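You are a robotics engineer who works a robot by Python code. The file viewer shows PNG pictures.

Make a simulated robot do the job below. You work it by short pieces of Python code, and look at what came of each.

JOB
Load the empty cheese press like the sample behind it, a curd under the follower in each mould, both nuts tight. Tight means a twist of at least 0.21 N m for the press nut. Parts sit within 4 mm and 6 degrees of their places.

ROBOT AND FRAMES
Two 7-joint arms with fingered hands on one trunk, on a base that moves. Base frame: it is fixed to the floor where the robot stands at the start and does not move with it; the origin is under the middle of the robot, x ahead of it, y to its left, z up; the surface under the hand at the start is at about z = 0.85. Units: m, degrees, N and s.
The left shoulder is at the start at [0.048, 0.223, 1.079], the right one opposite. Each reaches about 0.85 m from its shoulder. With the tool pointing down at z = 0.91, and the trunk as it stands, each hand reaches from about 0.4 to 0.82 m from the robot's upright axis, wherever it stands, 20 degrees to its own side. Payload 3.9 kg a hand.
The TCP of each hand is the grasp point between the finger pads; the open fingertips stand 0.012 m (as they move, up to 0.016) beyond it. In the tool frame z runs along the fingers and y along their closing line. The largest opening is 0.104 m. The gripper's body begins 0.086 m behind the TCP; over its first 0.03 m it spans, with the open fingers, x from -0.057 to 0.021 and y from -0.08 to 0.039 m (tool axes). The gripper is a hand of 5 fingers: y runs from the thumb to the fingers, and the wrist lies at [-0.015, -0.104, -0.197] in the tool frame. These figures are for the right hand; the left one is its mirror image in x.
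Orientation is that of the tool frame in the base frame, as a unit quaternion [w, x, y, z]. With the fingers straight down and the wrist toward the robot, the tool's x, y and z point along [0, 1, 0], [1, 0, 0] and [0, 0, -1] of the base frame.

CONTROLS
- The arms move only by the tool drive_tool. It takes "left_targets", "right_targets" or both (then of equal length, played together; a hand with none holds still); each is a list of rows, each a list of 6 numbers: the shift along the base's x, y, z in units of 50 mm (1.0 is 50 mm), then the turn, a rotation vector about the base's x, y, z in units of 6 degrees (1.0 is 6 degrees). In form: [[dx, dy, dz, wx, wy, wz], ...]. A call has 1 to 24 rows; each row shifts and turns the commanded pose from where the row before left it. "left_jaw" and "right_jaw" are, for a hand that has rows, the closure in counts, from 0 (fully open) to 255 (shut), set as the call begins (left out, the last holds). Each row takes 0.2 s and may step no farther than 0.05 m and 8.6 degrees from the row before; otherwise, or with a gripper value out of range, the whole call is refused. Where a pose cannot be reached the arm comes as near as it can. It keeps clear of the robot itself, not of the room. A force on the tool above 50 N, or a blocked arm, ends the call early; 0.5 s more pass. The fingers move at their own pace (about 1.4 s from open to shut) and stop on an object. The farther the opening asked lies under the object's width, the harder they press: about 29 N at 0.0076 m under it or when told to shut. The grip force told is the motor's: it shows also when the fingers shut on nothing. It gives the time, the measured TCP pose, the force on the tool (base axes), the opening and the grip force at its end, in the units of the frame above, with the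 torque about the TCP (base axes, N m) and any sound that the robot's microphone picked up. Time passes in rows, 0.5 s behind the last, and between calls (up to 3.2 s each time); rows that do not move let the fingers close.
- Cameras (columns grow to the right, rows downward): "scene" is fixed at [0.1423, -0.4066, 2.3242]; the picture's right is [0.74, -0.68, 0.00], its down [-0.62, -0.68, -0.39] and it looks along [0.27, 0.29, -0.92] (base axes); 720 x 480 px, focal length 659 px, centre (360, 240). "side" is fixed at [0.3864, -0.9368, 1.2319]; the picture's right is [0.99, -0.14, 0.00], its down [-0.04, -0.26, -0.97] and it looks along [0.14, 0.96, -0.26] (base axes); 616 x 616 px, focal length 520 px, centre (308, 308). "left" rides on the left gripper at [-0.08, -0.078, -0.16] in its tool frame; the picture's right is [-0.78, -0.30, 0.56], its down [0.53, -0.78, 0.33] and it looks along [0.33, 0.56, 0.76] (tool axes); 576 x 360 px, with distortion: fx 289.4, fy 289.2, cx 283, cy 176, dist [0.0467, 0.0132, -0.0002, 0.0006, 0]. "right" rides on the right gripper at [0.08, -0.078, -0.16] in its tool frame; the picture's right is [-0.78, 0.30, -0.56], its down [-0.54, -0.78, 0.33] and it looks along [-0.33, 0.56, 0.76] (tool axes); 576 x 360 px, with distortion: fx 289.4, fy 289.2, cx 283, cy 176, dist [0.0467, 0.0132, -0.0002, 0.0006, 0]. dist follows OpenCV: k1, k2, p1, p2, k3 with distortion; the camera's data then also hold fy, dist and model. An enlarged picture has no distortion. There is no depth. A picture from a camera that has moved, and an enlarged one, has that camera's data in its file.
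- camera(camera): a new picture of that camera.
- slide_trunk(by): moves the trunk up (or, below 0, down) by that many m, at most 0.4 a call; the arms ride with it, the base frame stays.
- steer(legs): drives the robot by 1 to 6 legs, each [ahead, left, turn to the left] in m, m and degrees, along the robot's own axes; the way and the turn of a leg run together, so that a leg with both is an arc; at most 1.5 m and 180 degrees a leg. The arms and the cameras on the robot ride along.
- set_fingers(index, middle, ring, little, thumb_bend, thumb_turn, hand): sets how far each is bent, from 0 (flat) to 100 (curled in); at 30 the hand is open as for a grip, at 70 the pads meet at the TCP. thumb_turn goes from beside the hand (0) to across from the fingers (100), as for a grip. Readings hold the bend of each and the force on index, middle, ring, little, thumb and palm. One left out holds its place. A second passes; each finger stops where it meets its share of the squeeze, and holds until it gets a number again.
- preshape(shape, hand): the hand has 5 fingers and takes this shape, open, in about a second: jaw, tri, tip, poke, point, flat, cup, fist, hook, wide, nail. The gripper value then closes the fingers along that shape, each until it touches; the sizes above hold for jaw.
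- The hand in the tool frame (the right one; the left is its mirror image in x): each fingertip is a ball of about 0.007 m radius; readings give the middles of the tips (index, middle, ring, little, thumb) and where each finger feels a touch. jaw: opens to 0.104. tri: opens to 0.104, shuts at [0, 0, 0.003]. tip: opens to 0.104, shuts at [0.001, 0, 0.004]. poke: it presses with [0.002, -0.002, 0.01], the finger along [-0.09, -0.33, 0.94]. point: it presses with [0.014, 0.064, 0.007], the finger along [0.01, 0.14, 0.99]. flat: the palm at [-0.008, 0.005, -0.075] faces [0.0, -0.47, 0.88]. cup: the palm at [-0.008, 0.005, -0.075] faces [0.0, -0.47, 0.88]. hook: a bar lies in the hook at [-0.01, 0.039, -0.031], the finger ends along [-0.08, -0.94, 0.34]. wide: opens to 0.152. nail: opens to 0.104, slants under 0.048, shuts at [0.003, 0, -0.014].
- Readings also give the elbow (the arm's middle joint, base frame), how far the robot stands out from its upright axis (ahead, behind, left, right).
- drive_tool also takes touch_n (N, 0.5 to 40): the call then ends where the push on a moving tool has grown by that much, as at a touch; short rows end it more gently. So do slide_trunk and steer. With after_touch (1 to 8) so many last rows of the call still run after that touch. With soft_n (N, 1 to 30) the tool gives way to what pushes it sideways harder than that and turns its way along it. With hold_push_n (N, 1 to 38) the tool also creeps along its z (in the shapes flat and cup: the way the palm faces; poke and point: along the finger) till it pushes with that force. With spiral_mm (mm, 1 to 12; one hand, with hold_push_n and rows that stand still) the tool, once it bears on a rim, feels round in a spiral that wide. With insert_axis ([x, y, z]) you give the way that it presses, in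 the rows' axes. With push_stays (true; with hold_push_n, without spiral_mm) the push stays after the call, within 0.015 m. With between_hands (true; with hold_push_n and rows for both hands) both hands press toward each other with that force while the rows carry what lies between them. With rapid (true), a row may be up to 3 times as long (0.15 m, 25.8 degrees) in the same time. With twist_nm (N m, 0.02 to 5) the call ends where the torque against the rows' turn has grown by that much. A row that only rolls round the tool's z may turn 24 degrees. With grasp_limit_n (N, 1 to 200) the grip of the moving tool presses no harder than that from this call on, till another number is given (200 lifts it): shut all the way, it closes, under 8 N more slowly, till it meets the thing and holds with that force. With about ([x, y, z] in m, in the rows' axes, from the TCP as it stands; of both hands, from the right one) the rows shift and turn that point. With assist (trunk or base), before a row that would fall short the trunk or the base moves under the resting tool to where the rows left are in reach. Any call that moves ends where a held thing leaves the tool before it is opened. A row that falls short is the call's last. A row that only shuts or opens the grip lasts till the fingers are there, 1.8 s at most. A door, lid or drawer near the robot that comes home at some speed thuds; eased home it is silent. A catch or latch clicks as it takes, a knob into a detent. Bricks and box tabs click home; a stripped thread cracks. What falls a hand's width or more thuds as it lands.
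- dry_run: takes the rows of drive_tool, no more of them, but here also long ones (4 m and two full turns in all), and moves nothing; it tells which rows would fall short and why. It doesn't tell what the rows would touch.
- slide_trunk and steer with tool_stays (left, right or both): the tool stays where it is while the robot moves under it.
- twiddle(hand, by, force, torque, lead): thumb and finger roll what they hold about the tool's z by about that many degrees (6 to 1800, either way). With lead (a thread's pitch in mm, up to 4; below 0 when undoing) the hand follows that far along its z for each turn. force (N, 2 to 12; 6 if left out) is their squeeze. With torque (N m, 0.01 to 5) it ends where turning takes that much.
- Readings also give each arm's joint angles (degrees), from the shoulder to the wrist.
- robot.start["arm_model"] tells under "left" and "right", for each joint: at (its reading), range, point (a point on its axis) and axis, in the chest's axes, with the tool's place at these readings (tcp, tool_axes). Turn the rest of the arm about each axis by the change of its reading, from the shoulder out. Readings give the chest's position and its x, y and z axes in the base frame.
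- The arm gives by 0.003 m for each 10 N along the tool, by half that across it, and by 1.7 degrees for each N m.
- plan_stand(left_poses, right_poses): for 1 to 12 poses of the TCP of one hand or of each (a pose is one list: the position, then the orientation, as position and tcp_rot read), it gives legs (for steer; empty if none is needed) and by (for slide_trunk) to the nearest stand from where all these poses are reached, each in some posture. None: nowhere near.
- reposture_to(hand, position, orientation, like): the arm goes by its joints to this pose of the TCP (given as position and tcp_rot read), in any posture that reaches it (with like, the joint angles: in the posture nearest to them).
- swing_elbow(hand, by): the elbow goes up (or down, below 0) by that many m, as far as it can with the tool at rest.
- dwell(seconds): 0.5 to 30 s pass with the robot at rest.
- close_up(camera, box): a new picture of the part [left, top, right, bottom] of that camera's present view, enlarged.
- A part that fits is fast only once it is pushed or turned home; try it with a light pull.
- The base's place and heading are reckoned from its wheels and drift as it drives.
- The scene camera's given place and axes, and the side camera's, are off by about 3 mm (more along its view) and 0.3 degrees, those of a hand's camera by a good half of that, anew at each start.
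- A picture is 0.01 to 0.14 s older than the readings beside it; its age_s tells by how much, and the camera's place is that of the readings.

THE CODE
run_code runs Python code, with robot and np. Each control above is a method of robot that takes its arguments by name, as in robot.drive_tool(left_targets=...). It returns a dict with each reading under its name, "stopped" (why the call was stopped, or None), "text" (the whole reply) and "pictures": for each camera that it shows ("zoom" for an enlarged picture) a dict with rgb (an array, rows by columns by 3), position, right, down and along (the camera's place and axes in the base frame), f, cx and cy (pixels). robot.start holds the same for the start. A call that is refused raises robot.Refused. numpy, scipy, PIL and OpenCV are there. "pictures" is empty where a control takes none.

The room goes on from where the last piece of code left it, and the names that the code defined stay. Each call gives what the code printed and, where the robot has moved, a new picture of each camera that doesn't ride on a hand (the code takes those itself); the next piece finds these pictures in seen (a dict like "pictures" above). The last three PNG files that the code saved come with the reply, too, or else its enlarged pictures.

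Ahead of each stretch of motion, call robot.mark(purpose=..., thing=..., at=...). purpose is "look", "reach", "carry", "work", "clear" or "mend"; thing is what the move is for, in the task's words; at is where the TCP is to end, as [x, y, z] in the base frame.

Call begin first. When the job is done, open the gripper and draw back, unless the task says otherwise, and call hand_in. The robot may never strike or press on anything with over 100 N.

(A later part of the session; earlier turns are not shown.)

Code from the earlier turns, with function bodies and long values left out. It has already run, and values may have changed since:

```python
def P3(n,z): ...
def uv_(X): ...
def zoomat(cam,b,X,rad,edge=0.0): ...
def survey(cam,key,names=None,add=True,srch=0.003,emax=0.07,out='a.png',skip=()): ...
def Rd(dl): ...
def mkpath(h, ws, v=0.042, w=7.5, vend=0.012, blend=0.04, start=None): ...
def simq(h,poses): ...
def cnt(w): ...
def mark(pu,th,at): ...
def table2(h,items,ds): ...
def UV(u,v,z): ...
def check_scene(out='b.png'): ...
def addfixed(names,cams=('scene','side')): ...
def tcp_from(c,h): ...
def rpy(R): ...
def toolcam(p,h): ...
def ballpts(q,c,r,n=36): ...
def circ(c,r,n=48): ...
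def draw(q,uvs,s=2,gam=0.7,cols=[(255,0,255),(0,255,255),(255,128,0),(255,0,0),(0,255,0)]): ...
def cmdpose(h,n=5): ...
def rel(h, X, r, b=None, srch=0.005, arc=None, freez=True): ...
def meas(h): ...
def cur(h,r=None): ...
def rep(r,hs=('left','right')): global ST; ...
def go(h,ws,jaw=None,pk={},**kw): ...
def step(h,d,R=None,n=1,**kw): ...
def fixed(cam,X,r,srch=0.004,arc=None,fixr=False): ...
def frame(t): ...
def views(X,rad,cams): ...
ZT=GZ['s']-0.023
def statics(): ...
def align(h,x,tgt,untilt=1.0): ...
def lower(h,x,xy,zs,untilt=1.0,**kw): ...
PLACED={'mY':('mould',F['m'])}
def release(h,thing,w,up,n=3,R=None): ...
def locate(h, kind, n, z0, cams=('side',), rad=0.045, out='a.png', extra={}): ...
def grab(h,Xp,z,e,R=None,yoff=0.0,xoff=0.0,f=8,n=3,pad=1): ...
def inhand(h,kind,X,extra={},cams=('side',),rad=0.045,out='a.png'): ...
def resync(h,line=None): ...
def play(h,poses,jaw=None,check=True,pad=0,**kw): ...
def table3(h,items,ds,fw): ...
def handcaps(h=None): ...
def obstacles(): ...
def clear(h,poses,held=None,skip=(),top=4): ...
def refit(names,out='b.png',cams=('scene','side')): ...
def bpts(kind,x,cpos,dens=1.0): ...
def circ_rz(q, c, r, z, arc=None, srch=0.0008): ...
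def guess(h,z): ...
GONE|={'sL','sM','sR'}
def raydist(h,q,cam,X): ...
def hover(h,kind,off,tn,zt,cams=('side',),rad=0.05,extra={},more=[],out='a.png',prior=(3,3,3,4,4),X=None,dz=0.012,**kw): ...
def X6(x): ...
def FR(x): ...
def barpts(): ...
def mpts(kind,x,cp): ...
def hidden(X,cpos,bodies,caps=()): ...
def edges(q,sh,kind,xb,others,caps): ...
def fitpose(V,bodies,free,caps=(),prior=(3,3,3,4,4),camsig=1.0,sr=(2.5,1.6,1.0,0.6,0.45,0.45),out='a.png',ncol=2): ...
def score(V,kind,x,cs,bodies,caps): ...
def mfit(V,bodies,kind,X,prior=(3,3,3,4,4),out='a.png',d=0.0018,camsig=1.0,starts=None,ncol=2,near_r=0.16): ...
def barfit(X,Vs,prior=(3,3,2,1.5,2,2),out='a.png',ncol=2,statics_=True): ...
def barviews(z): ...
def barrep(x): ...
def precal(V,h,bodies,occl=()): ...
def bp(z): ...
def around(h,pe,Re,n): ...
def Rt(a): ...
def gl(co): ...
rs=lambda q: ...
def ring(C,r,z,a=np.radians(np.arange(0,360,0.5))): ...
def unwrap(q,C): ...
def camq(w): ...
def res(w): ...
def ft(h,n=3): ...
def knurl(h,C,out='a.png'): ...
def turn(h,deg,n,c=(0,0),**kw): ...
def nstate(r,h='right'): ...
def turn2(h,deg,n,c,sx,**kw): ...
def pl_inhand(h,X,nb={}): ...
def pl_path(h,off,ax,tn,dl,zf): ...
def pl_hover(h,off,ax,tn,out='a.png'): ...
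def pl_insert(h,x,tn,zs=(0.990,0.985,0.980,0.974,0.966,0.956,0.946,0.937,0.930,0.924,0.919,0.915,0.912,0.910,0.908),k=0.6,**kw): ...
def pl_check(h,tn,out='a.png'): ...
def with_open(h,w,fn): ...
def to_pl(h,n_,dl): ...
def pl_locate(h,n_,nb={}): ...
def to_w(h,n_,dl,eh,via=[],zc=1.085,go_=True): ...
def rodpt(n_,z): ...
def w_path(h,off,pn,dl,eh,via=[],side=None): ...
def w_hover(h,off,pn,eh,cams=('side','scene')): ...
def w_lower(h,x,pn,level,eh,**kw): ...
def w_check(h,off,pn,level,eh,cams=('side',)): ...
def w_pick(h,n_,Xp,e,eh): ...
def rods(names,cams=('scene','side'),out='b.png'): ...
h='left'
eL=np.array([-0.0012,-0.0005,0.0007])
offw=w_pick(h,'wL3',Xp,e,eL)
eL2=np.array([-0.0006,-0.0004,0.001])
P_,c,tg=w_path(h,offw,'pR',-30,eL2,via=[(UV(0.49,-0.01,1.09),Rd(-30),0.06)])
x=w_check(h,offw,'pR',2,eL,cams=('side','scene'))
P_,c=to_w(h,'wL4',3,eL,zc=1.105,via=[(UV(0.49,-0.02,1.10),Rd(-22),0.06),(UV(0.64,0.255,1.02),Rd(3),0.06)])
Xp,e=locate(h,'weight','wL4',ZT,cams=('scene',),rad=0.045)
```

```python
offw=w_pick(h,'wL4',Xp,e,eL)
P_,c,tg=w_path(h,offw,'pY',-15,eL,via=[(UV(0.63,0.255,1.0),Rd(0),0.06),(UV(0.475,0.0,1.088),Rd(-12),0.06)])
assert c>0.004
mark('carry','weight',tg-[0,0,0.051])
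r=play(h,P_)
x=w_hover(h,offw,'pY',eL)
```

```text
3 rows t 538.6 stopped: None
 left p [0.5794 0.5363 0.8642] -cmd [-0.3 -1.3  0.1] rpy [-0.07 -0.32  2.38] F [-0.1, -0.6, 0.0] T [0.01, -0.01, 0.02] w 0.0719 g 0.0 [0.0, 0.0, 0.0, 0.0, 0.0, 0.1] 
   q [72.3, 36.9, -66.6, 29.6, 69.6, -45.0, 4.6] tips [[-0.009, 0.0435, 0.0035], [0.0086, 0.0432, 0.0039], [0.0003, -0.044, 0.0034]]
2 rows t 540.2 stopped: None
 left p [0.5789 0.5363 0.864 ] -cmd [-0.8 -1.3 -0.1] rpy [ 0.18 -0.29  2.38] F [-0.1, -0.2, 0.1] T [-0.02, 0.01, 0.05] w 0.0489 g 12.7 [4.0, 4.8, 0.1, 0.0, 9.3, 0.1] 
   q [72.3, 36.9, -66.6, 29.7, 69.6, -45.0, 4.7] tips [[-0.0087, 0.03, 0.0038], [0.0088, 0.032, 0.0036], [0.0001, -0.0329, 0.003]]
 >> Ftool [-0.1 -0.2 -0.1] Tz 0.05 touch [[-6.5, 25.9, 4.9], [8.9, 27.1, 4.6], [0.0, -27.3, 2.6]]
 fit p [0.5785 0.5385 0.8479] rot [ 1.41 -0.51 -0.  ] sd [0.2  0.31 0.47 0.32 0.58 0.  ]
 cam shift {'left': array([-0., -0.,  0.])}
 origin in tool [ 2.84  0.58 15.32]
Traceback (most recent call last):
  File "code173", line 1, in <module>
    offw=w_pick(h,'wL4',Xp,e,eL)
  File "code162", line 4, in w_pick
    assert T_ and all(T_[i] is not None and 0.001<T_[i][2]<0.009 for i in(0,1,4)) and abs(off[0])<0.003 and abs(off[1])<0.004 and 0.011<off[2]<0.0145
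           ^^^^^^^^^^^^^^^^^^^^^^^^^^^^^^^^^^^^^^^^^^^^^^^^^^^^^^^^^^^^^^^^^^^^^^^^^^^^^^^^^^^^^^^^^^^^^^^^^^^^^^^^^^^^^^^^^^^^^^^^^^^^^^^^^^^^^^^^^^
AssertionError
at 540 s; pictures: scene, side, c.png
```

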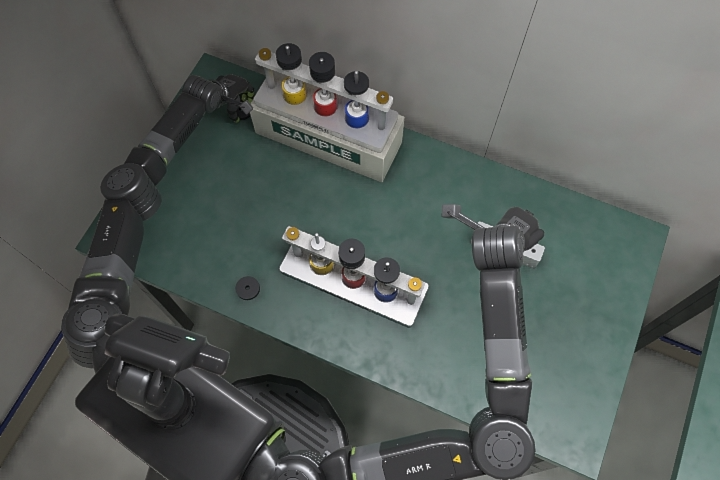

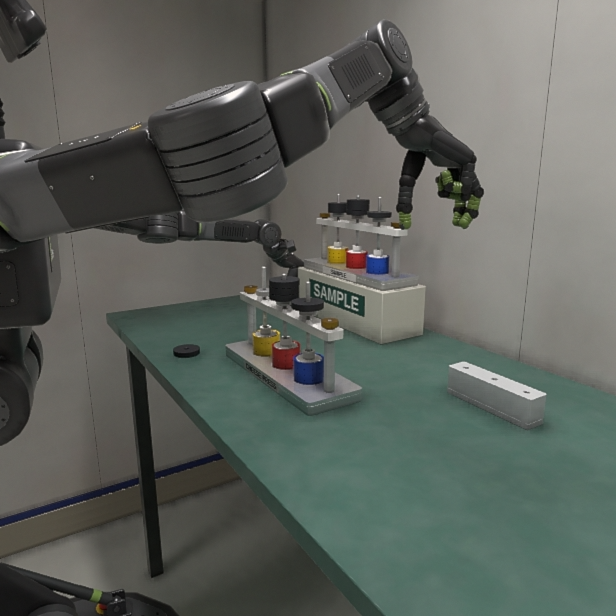

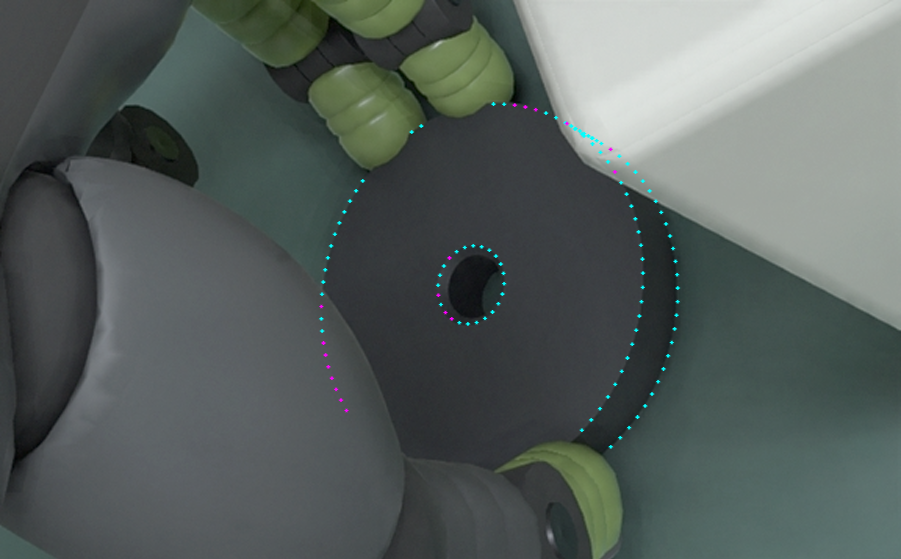

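```python
Xq,e2=locate(h,'weight','wL4',ZT,cams=(),rad=0.04)
p,R=cur(h);offw=R.T@(Xq-(p+e2));print(np.round(offw*1000,1))
```

```text
fit p [0.5775 0.537  0.8518] rot [ 0. -0. -0.] sd [0.83 0.83 0.1  0.01 0.01 0.  ]
 cam shift {'left': array([-0.7 , -0.65,  2.64])}
 part moved [ 0.31  0.29 -0.01] true TCP [0.5784 0.535  0.8658] -cmd [-1.24 -2.6   1.7 ] rpy [ 0.06 -0.3   2.43]
[ 2.3  0.1 14.1]
at 540 s; pictures: a.png
```

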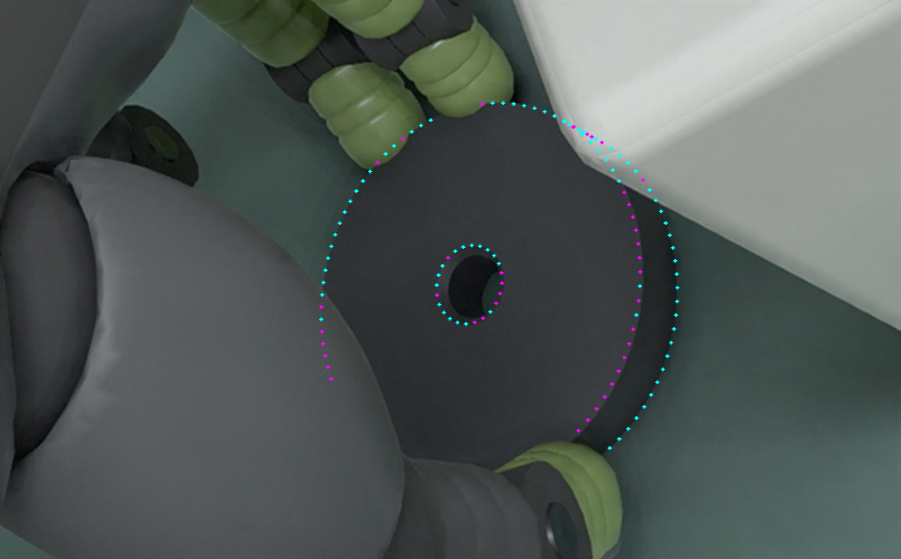

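```python
offw=np.array([0.0013,-0.0008,0.0132]);GONE.add('wL4')
P_,c,tg=w_path(h,offw,'pY',-15,eL,via=[(UV(0.63,0.255,1.0),Rd(0),0.06),(UV(0.475,0.0,1.088),Rd(-12),0.06)])
assert c>0.004
mark('carry','weight',tg-[0,0,0.051])
r=play(h,P_)
x=w_hover(h,offw,'pY',eL)
```

```text
clearance [('pY0', 5, 'held', 18), ('w40', 29, 'held', 18), ('pedestal', 33, 'held', 4), ('w30', 37, 'held', 18)] margins ((15, 6), np.float64(0.0002))
19
19 rows t 545.0 stopped: None
 left p [0.4447 0.0641 1.0694] -cmd [-1.3  0.2  1.9] rpy [  0.     0.   -15.42] F [-1.0, -0.3, -0.8] T [0.0, 0.0, 0.01] w 0.0463 g 13.0 [5.5, 6.5, 0.0, 0.1, 12.0, 0.1] 
   q [90.8, 30.3, -74.5, 119.3, 59.6, -97.3, 77.4] tips [[-0.0087, 0.03, 0.0038], [0.0088, 0.0313, 0.0041], [0.0015, -0.0331, 0.0036]]
 scores [1.26, 1.26, 1.25, 1.25, 1.25, 1.25, 0.97, 0.79, 0.75]
 fit p [0.4428 0.065  1.0562] rot [-0.84 -0.1   0.  ] sd [0.05 0.05 0.03 0.08 0.11 0.  ]
 cam shift {'left': array([-0.36, -0.44,  0.65])}
 weight - rod top [-0.97  0.5   7.19] in tool [ 2.2 -0.3 13.7] e [-2.5 -1.   2.4]
at 545 s; pictures: scene, side, a.png
```

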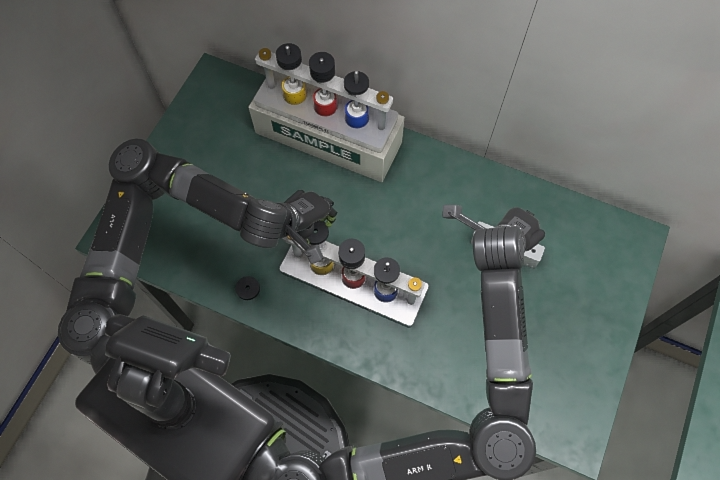

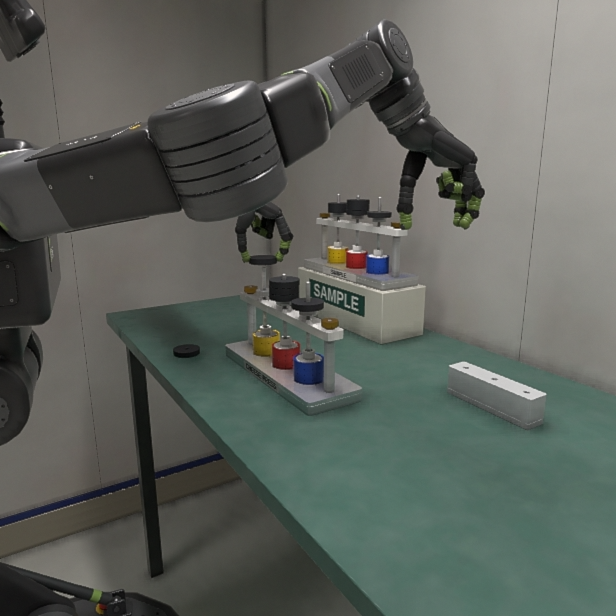

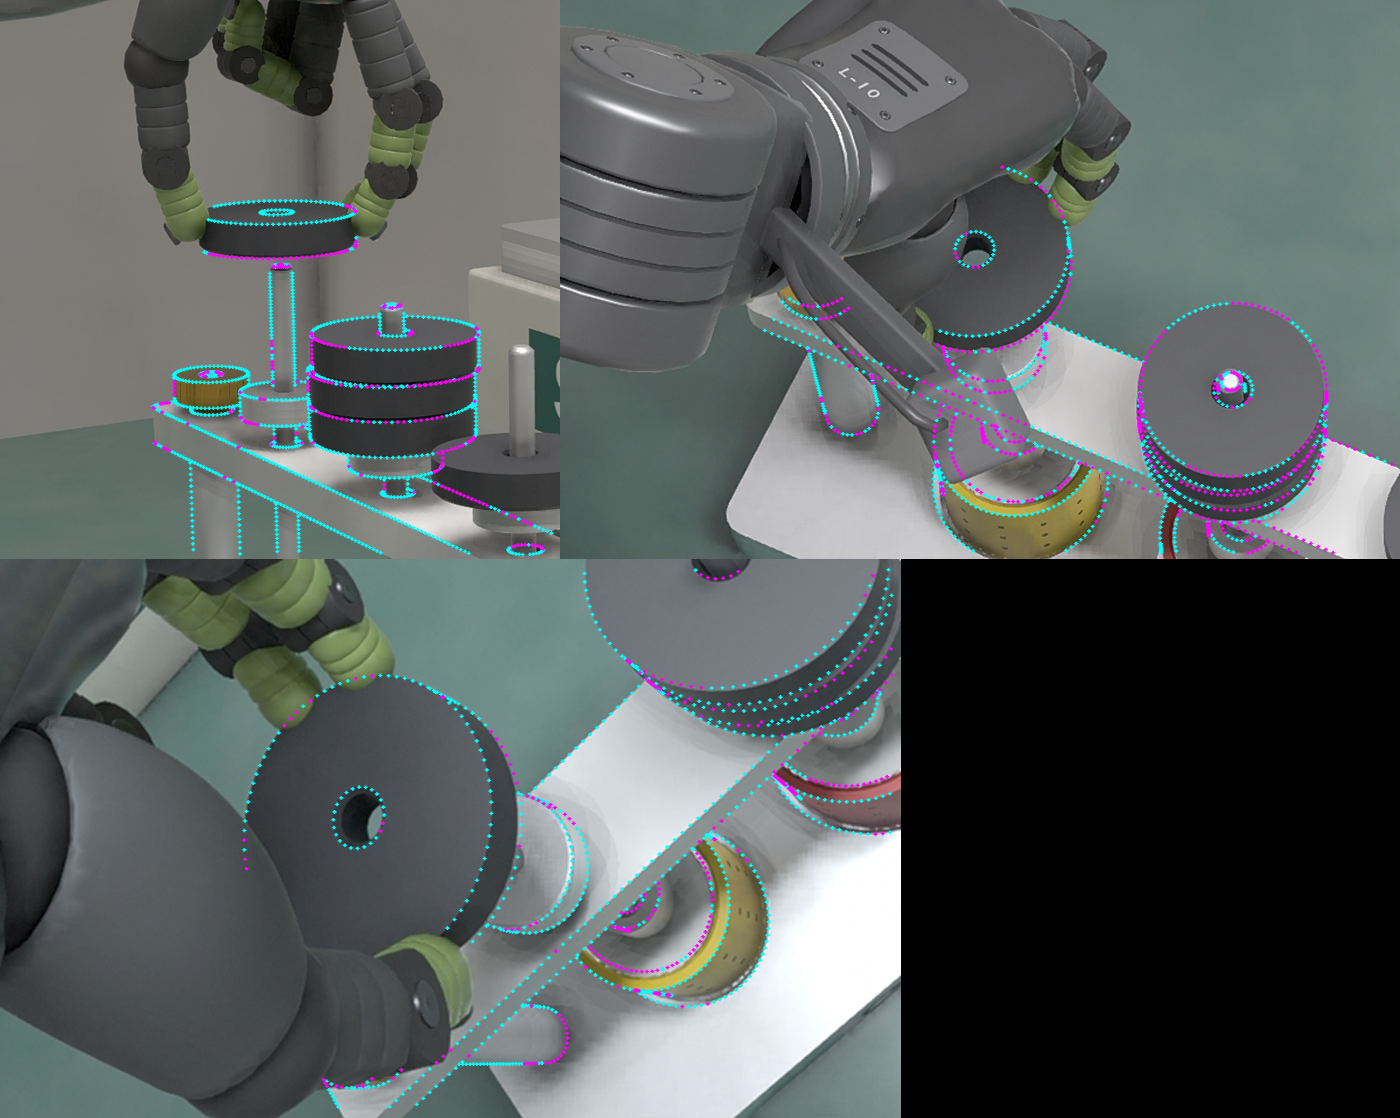

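```python
import inspect
print(h)
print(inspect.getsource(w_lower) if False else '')
r=w_lower(h,x,'pY',0,eL)
x=w_check(h,offw,'pY',0,eL,cams=('side','scene'))
PLACED['w5']=('weight',x)
print(x)
```

```text
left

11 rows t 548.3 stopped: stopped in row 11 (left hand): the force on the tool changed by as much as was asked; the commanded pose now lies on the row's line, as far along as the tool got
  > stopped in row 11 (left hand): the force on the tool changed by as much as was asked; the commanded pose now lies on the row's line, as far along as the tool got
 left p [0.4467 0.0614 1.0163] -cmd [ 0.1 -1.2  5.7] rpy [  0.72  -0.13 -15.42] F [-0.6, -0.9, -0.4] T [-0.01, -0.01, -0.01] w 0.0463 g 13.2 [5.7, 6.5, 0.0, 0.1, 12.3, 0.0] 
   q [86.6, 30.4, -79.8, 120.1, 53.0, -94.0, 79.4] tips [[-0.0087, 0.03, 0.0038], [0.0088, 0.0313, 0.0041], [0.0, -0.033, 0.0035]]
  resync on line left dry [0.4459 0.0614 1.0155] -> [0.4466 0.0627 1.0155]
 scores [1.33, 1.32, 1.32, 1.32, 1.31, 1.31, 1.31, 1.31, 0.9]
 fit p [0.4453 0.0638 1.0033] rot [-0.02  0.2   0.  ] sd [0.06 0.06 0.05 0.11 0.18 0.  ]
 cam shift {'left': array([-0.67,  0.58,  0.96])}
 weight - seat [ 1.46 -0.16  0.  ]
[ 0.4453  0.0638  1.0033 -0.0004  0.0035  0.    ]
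at 548 s; pictures: scene, side, a.png
```

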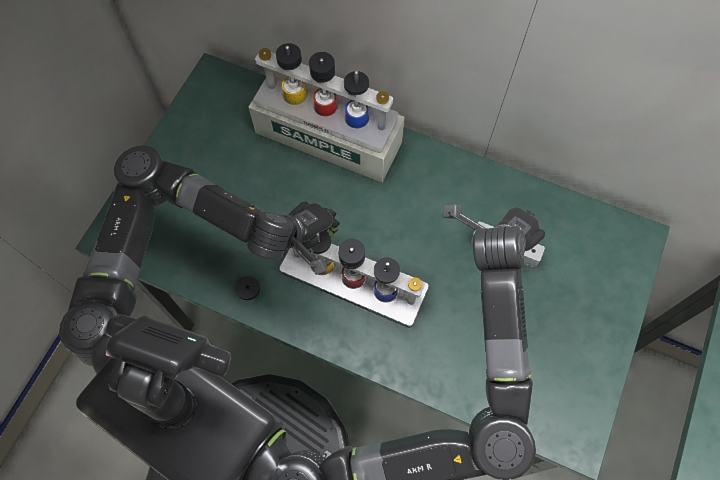

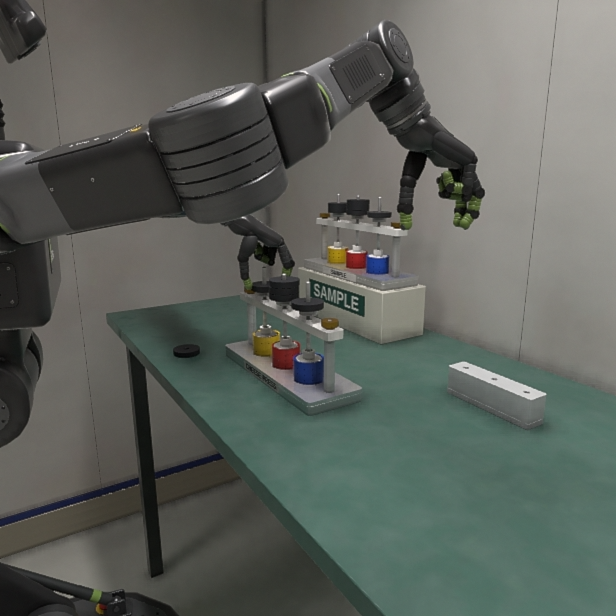

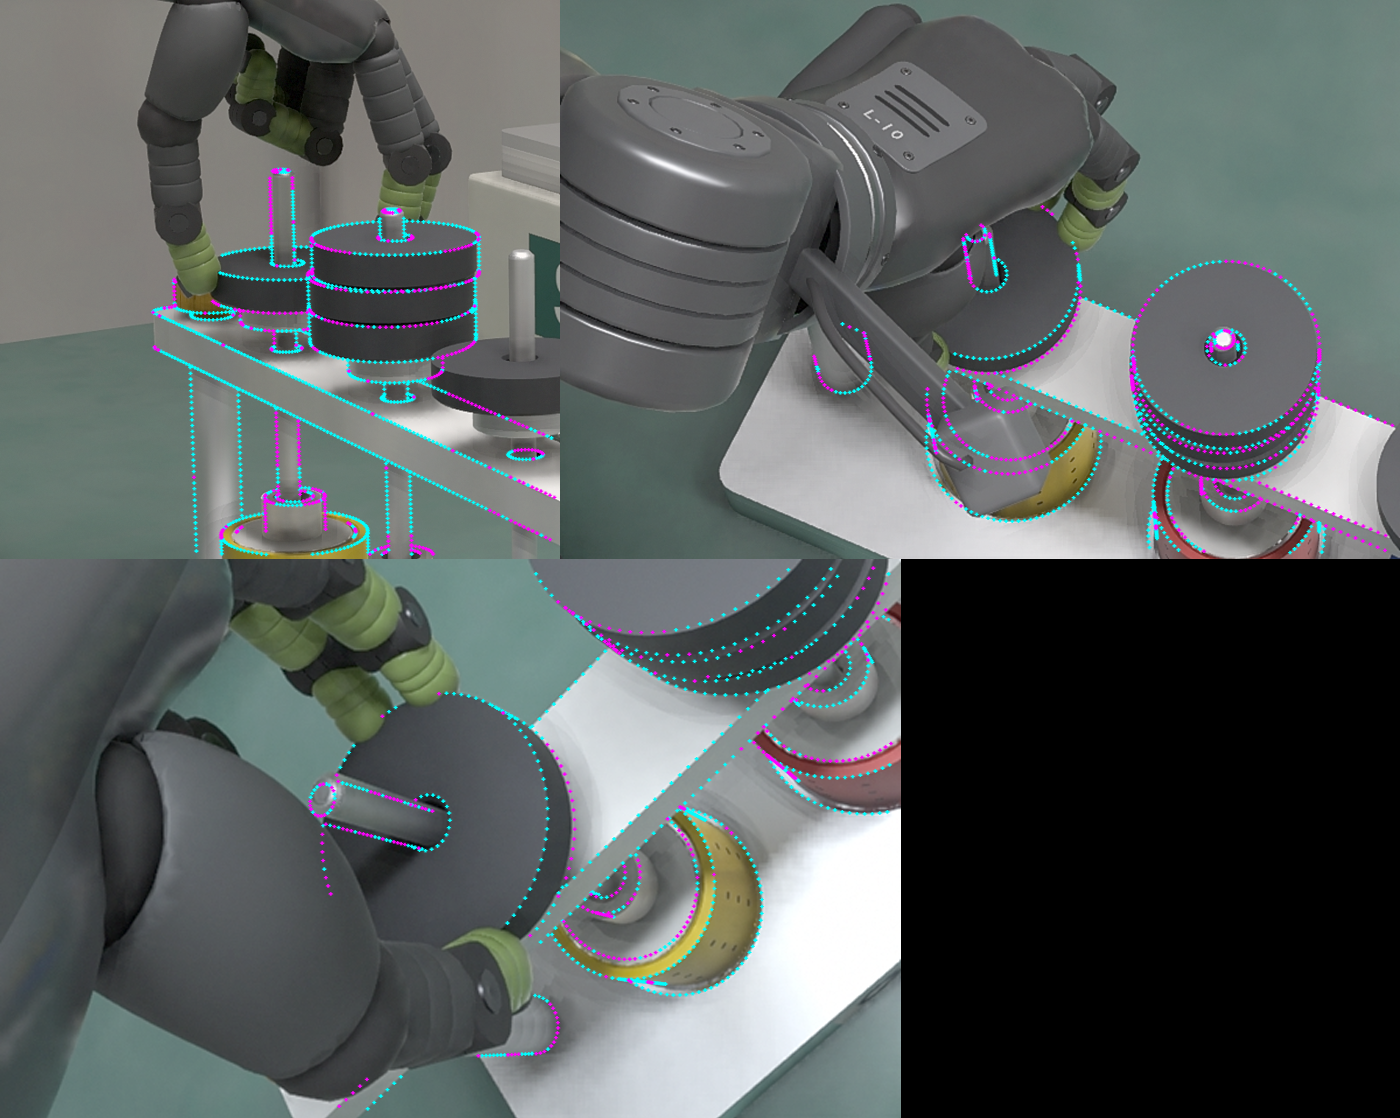

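```python
import inspect
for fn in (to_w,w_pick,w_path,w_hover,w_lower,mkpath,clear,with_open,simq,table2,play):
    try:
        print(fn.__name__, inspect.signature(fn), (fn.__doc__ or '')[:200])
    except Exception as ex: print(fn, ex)
print(cur(h))
print(GONE)
print(P3('wL1',ZT))
```

```text
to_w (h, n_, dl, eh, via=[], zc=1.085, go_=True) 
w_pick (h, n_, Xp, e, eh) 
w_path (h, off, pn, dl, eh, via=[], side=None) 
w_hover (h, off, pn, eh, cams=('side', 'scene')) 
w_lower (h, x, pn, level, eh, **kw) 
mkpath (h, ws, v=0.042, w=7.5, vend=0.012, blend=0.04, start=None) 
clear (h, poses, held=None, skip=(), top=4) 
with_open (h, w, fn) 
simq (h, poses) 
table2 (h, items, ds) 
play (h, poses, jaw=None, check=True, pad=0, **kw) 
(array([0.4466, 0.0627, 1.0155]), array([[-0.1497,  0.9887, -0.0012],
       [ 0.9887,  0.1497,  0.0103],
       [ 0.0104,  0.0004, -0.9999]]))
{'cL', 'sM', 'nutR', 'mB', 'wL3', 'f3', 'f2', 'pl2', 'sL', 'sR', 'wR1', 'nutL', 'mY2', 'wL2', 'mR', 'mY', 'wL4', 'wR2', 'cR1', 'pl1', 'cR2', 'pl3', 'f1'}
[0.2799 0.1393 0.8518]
at 548 s; pictures: none, as the robot has not moved
```

```python
p,R=cur(h)
print(uv_(p))
for dl in (-80,-90,-100):
    print('==',dl)
    try:
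        P_,c=to_w(h,'wL1',dl,eL,zc=1.085,via=[(UV(0.385,-0.04,1.075),Rd(-60),0.05)],go_=False)
        print(len(P_),c)
        print(simq(h,P_))
    except Exception as ex:
        import traceback; traceback.print_exc()
```

```text
[ 0.4343 -0.1215  1.0155]
== -80
 clearance [('w50', 18, 'hand', 0), ('pY0', 19, 'hand', 4), ('wL1', 23, 'hand', 13), ('pY1', 34, 'hand', 0)] margins ((6, 4), np.float64(0.0))
16 [array([ 0.434, -0.121,  1.033]), array([ 0.434, -0.121,  1.067]), array([ 0.428, -0.111,  1.084]), array([ 0.42 , -0.098,  1.082]), array([ 0.412, -0.085,  1.08 ])]
16 0.018492304668804103
((6, 4), np.float64(0.0), array([ 58.,  72., -76., 135.,  76., -48., -10.]), array([0.0248, 0.4496, 1.1292]))
== -90
 clearance [('w50', 18, 'hand', 0), ('pY0', 19, 'hand', 4), ('wL1', 23, 'hand', 14), ('pY1', 34, 'hand', 0)] margins ((9, 4), np.float64(0.0003))
17 [array([ 0.434, -0.121,  1.033]), array([ 0.434, -0.121,  1.067]), array([ 0.428, -0.111,  1.084]), array([ 0.42 , -0.098,  1.082]), array([ 0.412, -0.085,  1.081])]
17 0.01842574375479289
((9, 4), np.float64(0.0003), array([ 58.,  70., -75., 131.,  86., -50., -26.]), array([0.0333, 0.4479, 1.1251]))
== -100
 clearance [('w50', 19, 'hand', 0), ('pY0', 19, 'hand', 4), ('wL1', 23, 'hand', 15), ('pY1', 34, 'hand', 0)] margins ((13, 4), np.float64(0.0003))
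18 [array([ 0.434, -0.121,  1.033]), array([ 0.434, -0.121,  1.068]), array([ 0.428, -0.11 ,  1.084]), array([ 0.42 , -0.097,  1.082]), array([ 0.412, -0.084,  1.08 ])]
18 0.018834354491484774
((13, 4), np.float64(0.0003), array([ 58.,  68., -73., 128.,  94., -55., -39.]), array([0.045 , 0.4451, 1.1192]))
at 548 s; pictures: none, as the robot has not moved
```

```python
for dl in (-100,-110):
    print('==',dl)
    P_,c=to_w(h,'wL1',dl,eL,zc=1.085,via=[(UV(0.385,-0.04,1.075),Rd(-65),0.05)],go_=False)
    print([np.round(uv_(q[0]),3).tolist() for q in P_])
    pe,Re=P_[-1]
    g=pe.copy(); g[2]=ZT+0.012
    ext=P_+[(g,Re)]
    print('to grasp',simq(h,ext))
    for k in range(3,len(P_)+1,3): print(k,simq(h,P_[:k])[2])
print(offw)
import dis
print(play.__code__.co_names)
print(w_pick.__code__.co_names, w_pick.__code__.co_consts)
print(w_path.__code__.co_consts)
```

```text
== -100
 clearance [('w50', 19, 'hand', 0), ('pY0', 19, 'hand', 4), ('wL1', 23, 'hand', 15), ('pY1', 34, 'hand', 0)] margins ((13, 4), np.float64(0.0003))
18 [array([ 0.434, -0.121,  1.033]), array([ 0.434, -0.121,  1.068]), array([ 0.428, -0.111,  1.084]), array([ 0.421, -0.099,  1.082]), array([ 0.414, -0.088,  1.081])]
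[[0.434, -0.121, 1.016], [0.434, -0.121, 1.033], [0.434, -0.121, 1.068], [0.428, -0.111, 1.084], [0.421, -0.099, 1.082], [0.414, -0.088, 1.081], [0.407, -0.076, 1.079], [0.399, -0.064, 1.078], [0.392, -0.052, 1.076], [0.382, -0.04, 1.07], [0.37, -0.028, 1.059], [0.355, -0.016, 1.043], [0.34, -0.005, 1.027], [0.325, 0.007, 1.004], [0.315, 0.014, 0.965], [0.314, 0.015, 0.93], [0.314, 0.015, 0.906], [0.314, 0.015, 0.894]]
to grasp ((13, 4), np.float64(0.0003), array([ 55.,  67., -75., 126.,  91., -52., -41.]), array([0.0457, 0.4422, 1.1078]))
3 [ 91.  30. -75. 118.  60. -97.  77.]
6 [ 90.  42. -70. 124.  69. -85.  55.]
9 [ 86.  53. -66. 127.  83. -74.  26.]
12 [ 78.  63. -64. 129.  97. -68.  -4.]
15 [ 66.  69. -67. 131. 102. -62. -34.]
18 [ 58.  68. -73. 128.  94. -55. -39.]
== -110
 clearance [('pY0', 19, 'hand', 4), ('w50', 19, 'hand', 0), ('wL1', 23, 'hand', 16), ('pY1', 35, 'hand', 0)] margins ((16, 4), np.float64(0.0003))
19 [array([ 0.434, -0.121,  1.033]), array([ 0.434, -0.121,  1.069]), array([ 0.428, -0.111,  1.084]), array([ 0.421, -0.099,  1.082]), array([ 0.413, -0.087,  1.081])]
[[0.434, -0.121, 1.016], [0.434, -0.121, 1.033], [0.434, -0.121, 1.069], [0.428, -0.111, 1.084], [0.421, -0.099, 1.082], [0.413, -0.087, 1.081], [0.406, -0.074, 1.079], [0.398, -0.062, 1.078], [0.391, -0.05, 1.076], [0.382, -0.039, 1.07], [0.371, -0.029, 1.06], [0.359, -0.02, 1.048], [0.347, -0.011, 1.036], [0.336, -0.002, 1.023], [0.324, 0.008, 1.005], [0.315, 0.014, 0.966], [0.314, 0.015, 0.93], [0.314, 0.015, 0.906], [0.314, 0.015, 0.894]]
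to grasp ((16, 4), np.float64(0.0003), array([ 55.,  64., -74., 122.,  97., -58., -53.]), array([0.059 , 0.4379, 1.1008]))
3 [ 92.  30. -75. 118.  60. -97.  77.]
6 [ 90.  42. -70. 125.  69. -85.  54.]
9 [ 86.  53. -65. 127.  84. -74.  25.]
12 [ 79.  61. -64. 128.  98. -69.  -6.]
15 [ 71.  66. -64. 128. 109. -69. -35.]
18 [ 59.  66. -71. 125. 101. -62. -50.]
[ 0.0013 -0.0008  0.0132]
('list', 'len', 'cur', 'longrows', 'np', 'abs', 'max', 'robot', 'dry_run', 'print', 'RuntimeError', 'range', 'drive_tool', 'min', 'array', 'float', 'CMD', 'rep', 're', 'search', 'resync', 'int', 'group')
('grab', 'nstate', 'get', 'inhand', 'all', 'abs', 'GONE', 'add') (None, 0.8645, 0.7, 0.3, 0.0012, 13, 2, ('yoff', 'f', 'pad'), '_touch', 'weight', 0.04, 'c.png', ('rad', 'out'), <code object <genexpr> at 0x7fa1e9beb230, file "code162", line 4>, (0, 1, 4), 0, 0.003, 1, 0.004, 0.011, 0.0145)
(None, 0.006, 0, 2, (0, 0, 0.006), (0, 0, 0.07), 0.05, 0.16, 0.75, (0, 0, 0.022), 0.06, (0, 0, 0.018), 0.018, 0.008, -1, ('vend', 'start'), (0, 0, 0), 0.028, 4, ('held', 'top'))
at 548 s; pictures: none, as the robot has not moved
```

```python
P_,c=to_w(h,'wL1',-100,eL,zc=1.085,via=[(UV(0.385,-0.04,1.075),Rd(-65),0.05)],go_=False)
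mark('reach','weight',P_[-1][0])
r=play(h,P_,jaw=cnt(0.072))
Xp,e=locate(h,'weight','wL1',ZT,cams=('side','scene'),rad=0.045)
print(Xp,e, uv_(Xp))
```

```text
clearance [('w50', 19, 'hand', 0), ('pY0', 19, 'hand', 4), ('wL1', 23, 'hand', 15), ('pY1', 34, 'hand', 0)] margins ((13, 4), np.float64(0.0003))
18 [array([ 0.434, -0.121,  1.033]), array([ 0.434, -0.121,  1.068]), array([ 0.428, -0.111,  1.084]), array([ 0.421, -0.099,  1.082]), array([ 0.414, -0.088,  1.081])]
18 rows t 554.1 stopped: None
 left p [0.2813 0.1403 0.8945] -cmd [0.2 0.5 0.2] rpy [  -0.13   -0.1  -100.28] F [0.6, 0.6, -0.3] T [-0.02, 0.03, -0.03] w 0.0739 g 0.0 [0.0, 0.1, 0.1, 0.1, 0.0, 0.1] 
   q [56.8, 67.5, -71.3, 128.1, 93.6, -56.3, -38.5] tips [[-0.0086, 0.0431, 0.0039], [0.009, 0.0431, 0.0038], [0.0001, -0.0443, 0.0027]]
 fit p [0.2799 0.1393 0.8517] rot [-0. -0.  0.] sd [0.04 0.09 0.05 0.01 0.01 0.  ]
 cam shift {'left': array([-2.29,  0.45, -0.46])}
 part moved [ 0.03  0.01 -0.08] true TCP [0.2796 0.1392 0.8949] -cmd [-1.51 -0.53  0.61] rpy [  -0.24   -0.08 -100.33]
[0.2799 0.1393 0.8517] [-0.0015 -0.0005  0.0006] [0.3123 0.0155 0.8517]
at 554 s; pictures: scene, side, a.png
```

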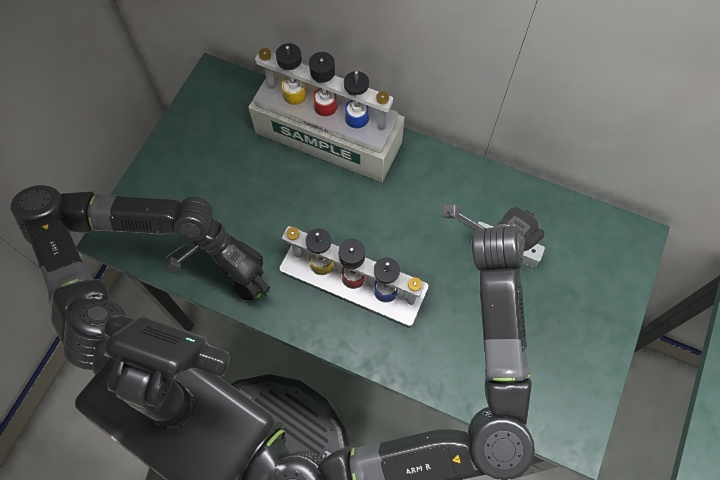

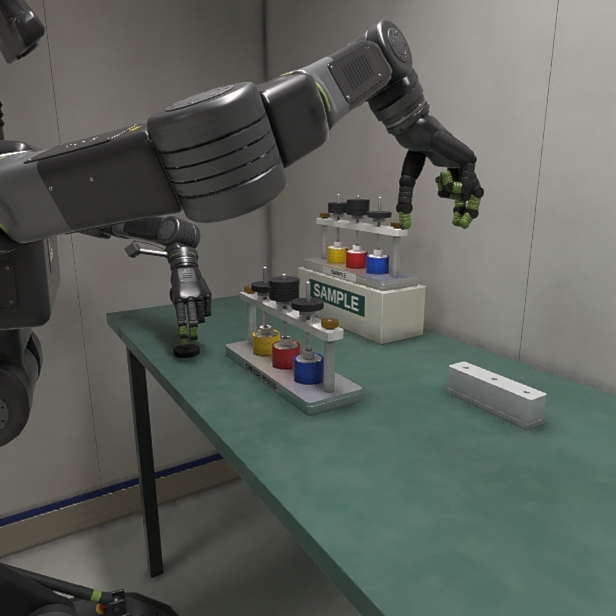

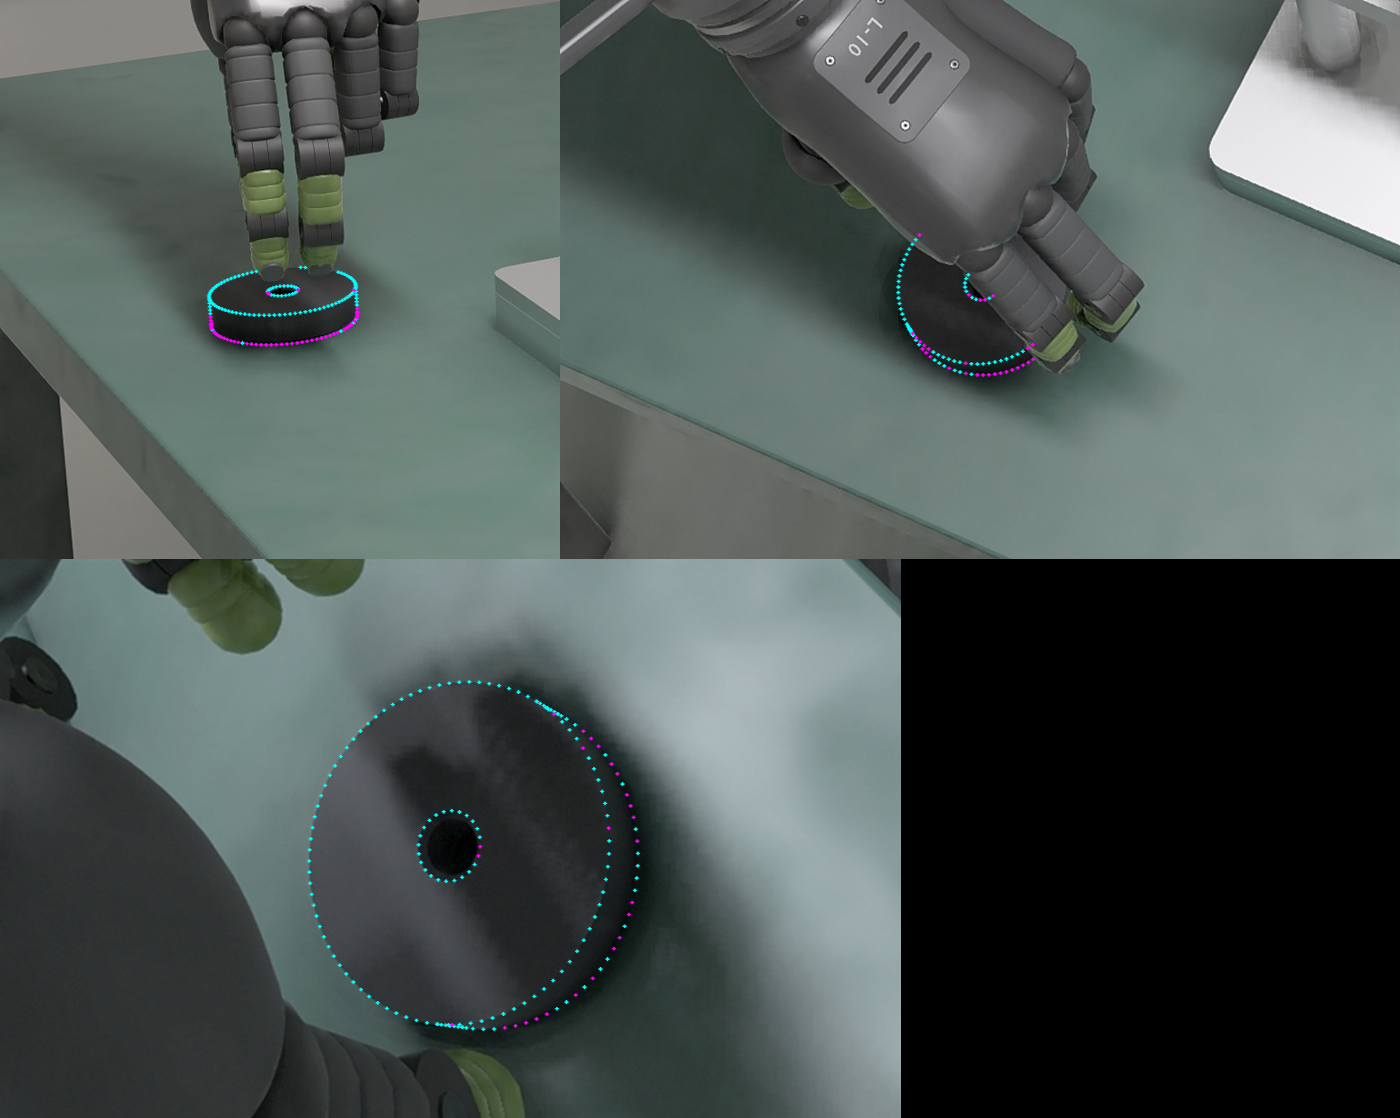

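```python
rods(['pY'])
offw=w_pick(h,'wL1',Xp,e,eL)
print(offw)
```

```text
fit pY [0.4439 0.0636 0.9107] rot [-0.33  0.87  0.  ] sd [0.09 0.72 0.08 0.33 0.04 0.  ]
 fit w5 [0.4459 0.0637 1.0032] rot [-0.16  0.74  0.  ] sd [0.04 0.05 0.06 0.11 0.17 0.  ]
 top pY [0.446  0.0644 1.049 ]
3 rows t 555.1 stopped: None
 left p [0.2812 0.1388 0.8638] -cmd [-0.4  0.2 -0.1] rpy [  -0.13   -0.1  -100.28] F [-0.2, 0.9, -0.2] T [0.01, 0.01, 0.02] w 0.0739 g 0.0 [0.1, 0.0, 0.0, 0.0, 0.0, 0.0] 
   q [53.4, 66.3, -73.2, 126.1, 90.3, -53.4, -40.3] tips [[-0.0086, 0.0431, 0.0039], [0.009, 0.0431, 0.0038], [0.0001, -0.0443, 0.0027]]
2 rows t 556.9 stopped: None
 left p [0.282  0.1391 0.8646] -cmd [0.4 0.5 0.7] rpy [  -0.13   -0.1  -100.28] F [-0.2, 1.2, 0.6] T [-0.03, 0.0, -0.01] w 0.0475 g 12.7 [5.1, 6.3, 0.0, 0.1, 11.5, 0.0] 
   q [53.4, 66.4, -73.1, 126.0, 90.4, -53.4, -40.4] tips [[-0.009, 0.0299, 0.004], [0.0089, 0.0303, 0.0041], [-0.0003, -0.0339, 0.0028]]
 >> Ftool [ 0.1 -1.2 -0.6] Tz -0.01 touch [[-7.5, 25.4, 3.9], [6.8, 24.4, 2.7], [-0.9, -28.5, 2.5]]
 fit p [0.2796 0.1399 0.8537] rot [-4.68  2.45 -0.  ] sd [0.28 0.28 0.54 0.59 0.37 0.  ]
 cam shift {'left': array([ 0., -0., -0.])}
 origin in tool [-1.96 -0.52 11.6 ]
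[-0.002  -0.0005  0.0116]
at 557 s; pictures: scene, side, b.png, c.png
```

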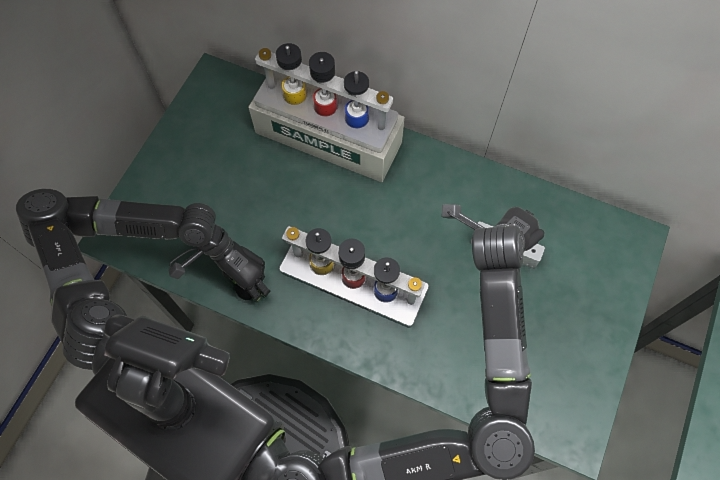

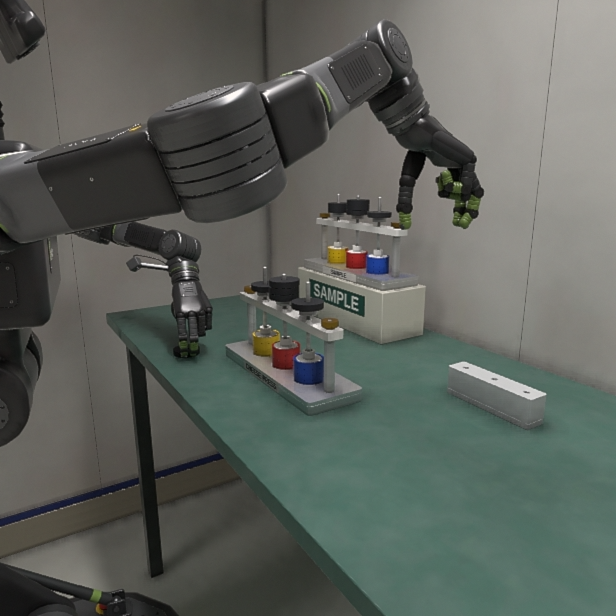

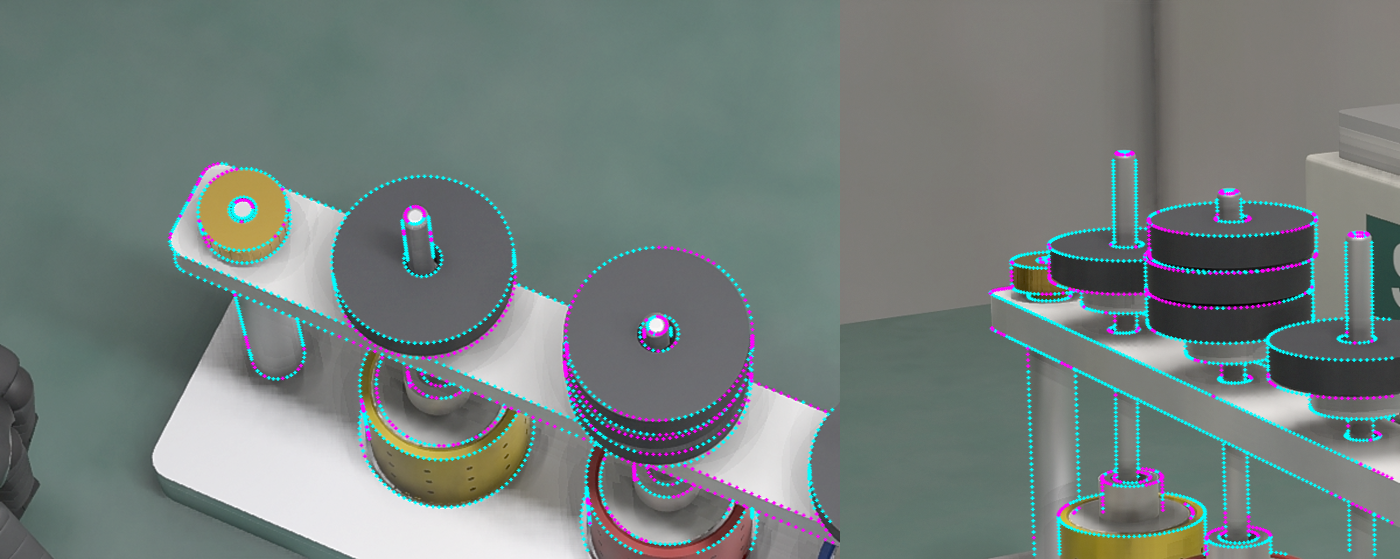

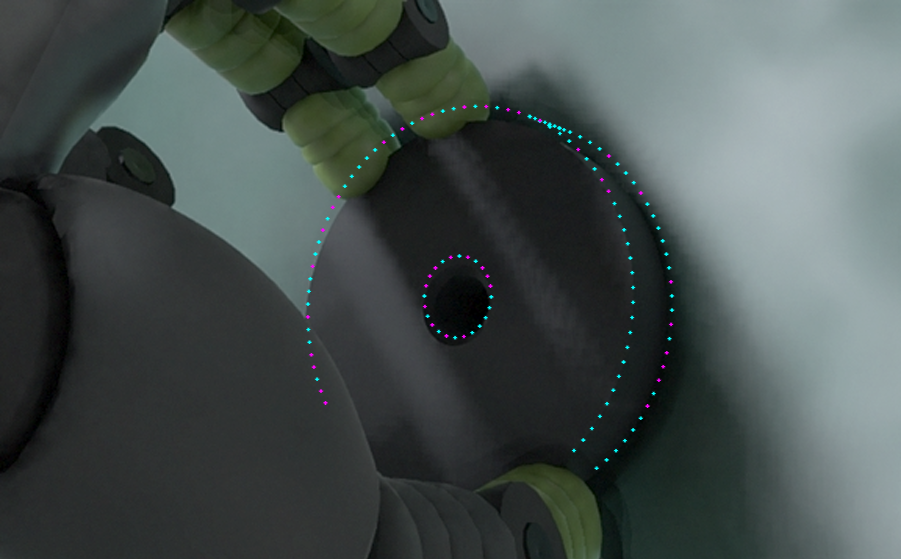

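```python
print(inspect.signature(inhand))
p,R=cur(h)
pm=np.array([0.282,0.1391,0.8646])
print('kin',R.T@(Xp-(p+e)))
offw=np.array([-0.0005,-0.001,0.0132])
for dl in (-20,-30):
    P_,c,tg=w_path(h,offw,'pY',dl,eL,via=[(UV(0.33,0.0,1.03),Rd(-92),0.05),(UV(0.375,-0.045,1.088),Rd(-65),0.05)])
    print(dl,len(P_),c,tg)
    print([np.round(uv_(q[0]),3).tolist() for q in P_])
    pe,Re=P_[-1]; g=pe.copy(); g[2]=1.028
    print(simq(h,P_+[(g,Re)]))
    print('open at seat',with_open(h,0.072,lambda: clear(h,[(g,Re)])))
```

```text
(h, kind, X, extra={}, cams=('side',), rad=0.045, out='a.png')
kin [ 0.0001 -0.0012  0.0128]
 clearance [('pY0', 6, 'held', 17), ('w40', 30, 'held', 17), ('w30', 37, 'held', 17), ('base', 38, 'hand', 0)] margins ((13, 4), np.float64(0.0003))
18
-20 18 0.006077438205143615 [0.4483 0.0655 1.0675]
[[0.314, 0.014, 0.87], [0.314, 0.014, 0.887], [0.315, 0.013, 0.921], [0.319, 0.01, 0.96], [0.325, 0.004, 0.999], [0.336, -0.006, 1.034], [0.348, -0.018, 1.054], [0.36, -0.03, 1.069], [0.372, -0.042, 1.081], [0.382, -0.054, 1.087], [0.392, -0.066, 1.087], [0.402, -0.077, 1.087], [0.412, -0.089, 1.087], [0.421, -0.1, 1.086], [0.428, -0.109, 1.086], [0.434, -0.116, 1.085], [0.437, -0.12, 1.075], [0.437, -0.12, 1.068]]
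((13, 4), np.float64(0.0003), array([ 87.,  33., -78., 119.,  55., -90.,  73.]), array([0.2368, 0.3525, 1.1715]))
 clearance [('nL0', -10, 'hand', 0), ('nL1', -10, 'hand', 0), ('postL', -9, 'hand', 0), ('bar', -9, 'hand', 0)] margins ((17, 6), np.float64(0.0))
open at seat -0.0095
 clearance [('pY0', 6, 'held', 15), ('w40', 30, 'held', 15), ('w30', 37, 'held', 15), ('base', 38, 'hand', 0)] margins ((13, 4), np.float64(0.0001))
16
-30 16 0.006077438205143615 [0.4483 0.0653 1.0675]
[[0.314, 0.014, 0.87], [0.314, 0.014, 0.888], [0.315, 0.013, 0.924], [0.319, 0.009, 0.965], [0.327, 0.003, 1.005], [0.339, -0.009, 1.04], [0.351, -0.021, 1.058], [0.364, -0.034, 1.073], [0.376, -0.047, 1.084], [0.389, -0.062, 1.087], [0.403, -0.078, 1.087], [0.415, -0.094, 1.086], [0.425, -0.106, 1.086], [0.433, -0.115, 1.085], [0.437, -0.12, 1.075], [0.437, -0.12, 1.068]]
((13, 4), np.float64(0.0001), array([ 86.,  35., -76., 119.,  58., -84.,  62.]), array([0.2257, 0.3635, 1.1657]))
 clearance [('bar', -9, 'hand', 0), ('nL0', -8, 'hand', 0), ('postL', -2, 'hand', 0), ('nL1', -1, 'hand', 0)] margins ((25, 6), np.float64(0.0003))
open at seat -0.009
at 557 s; pictures: none, as the robot has not moved
```

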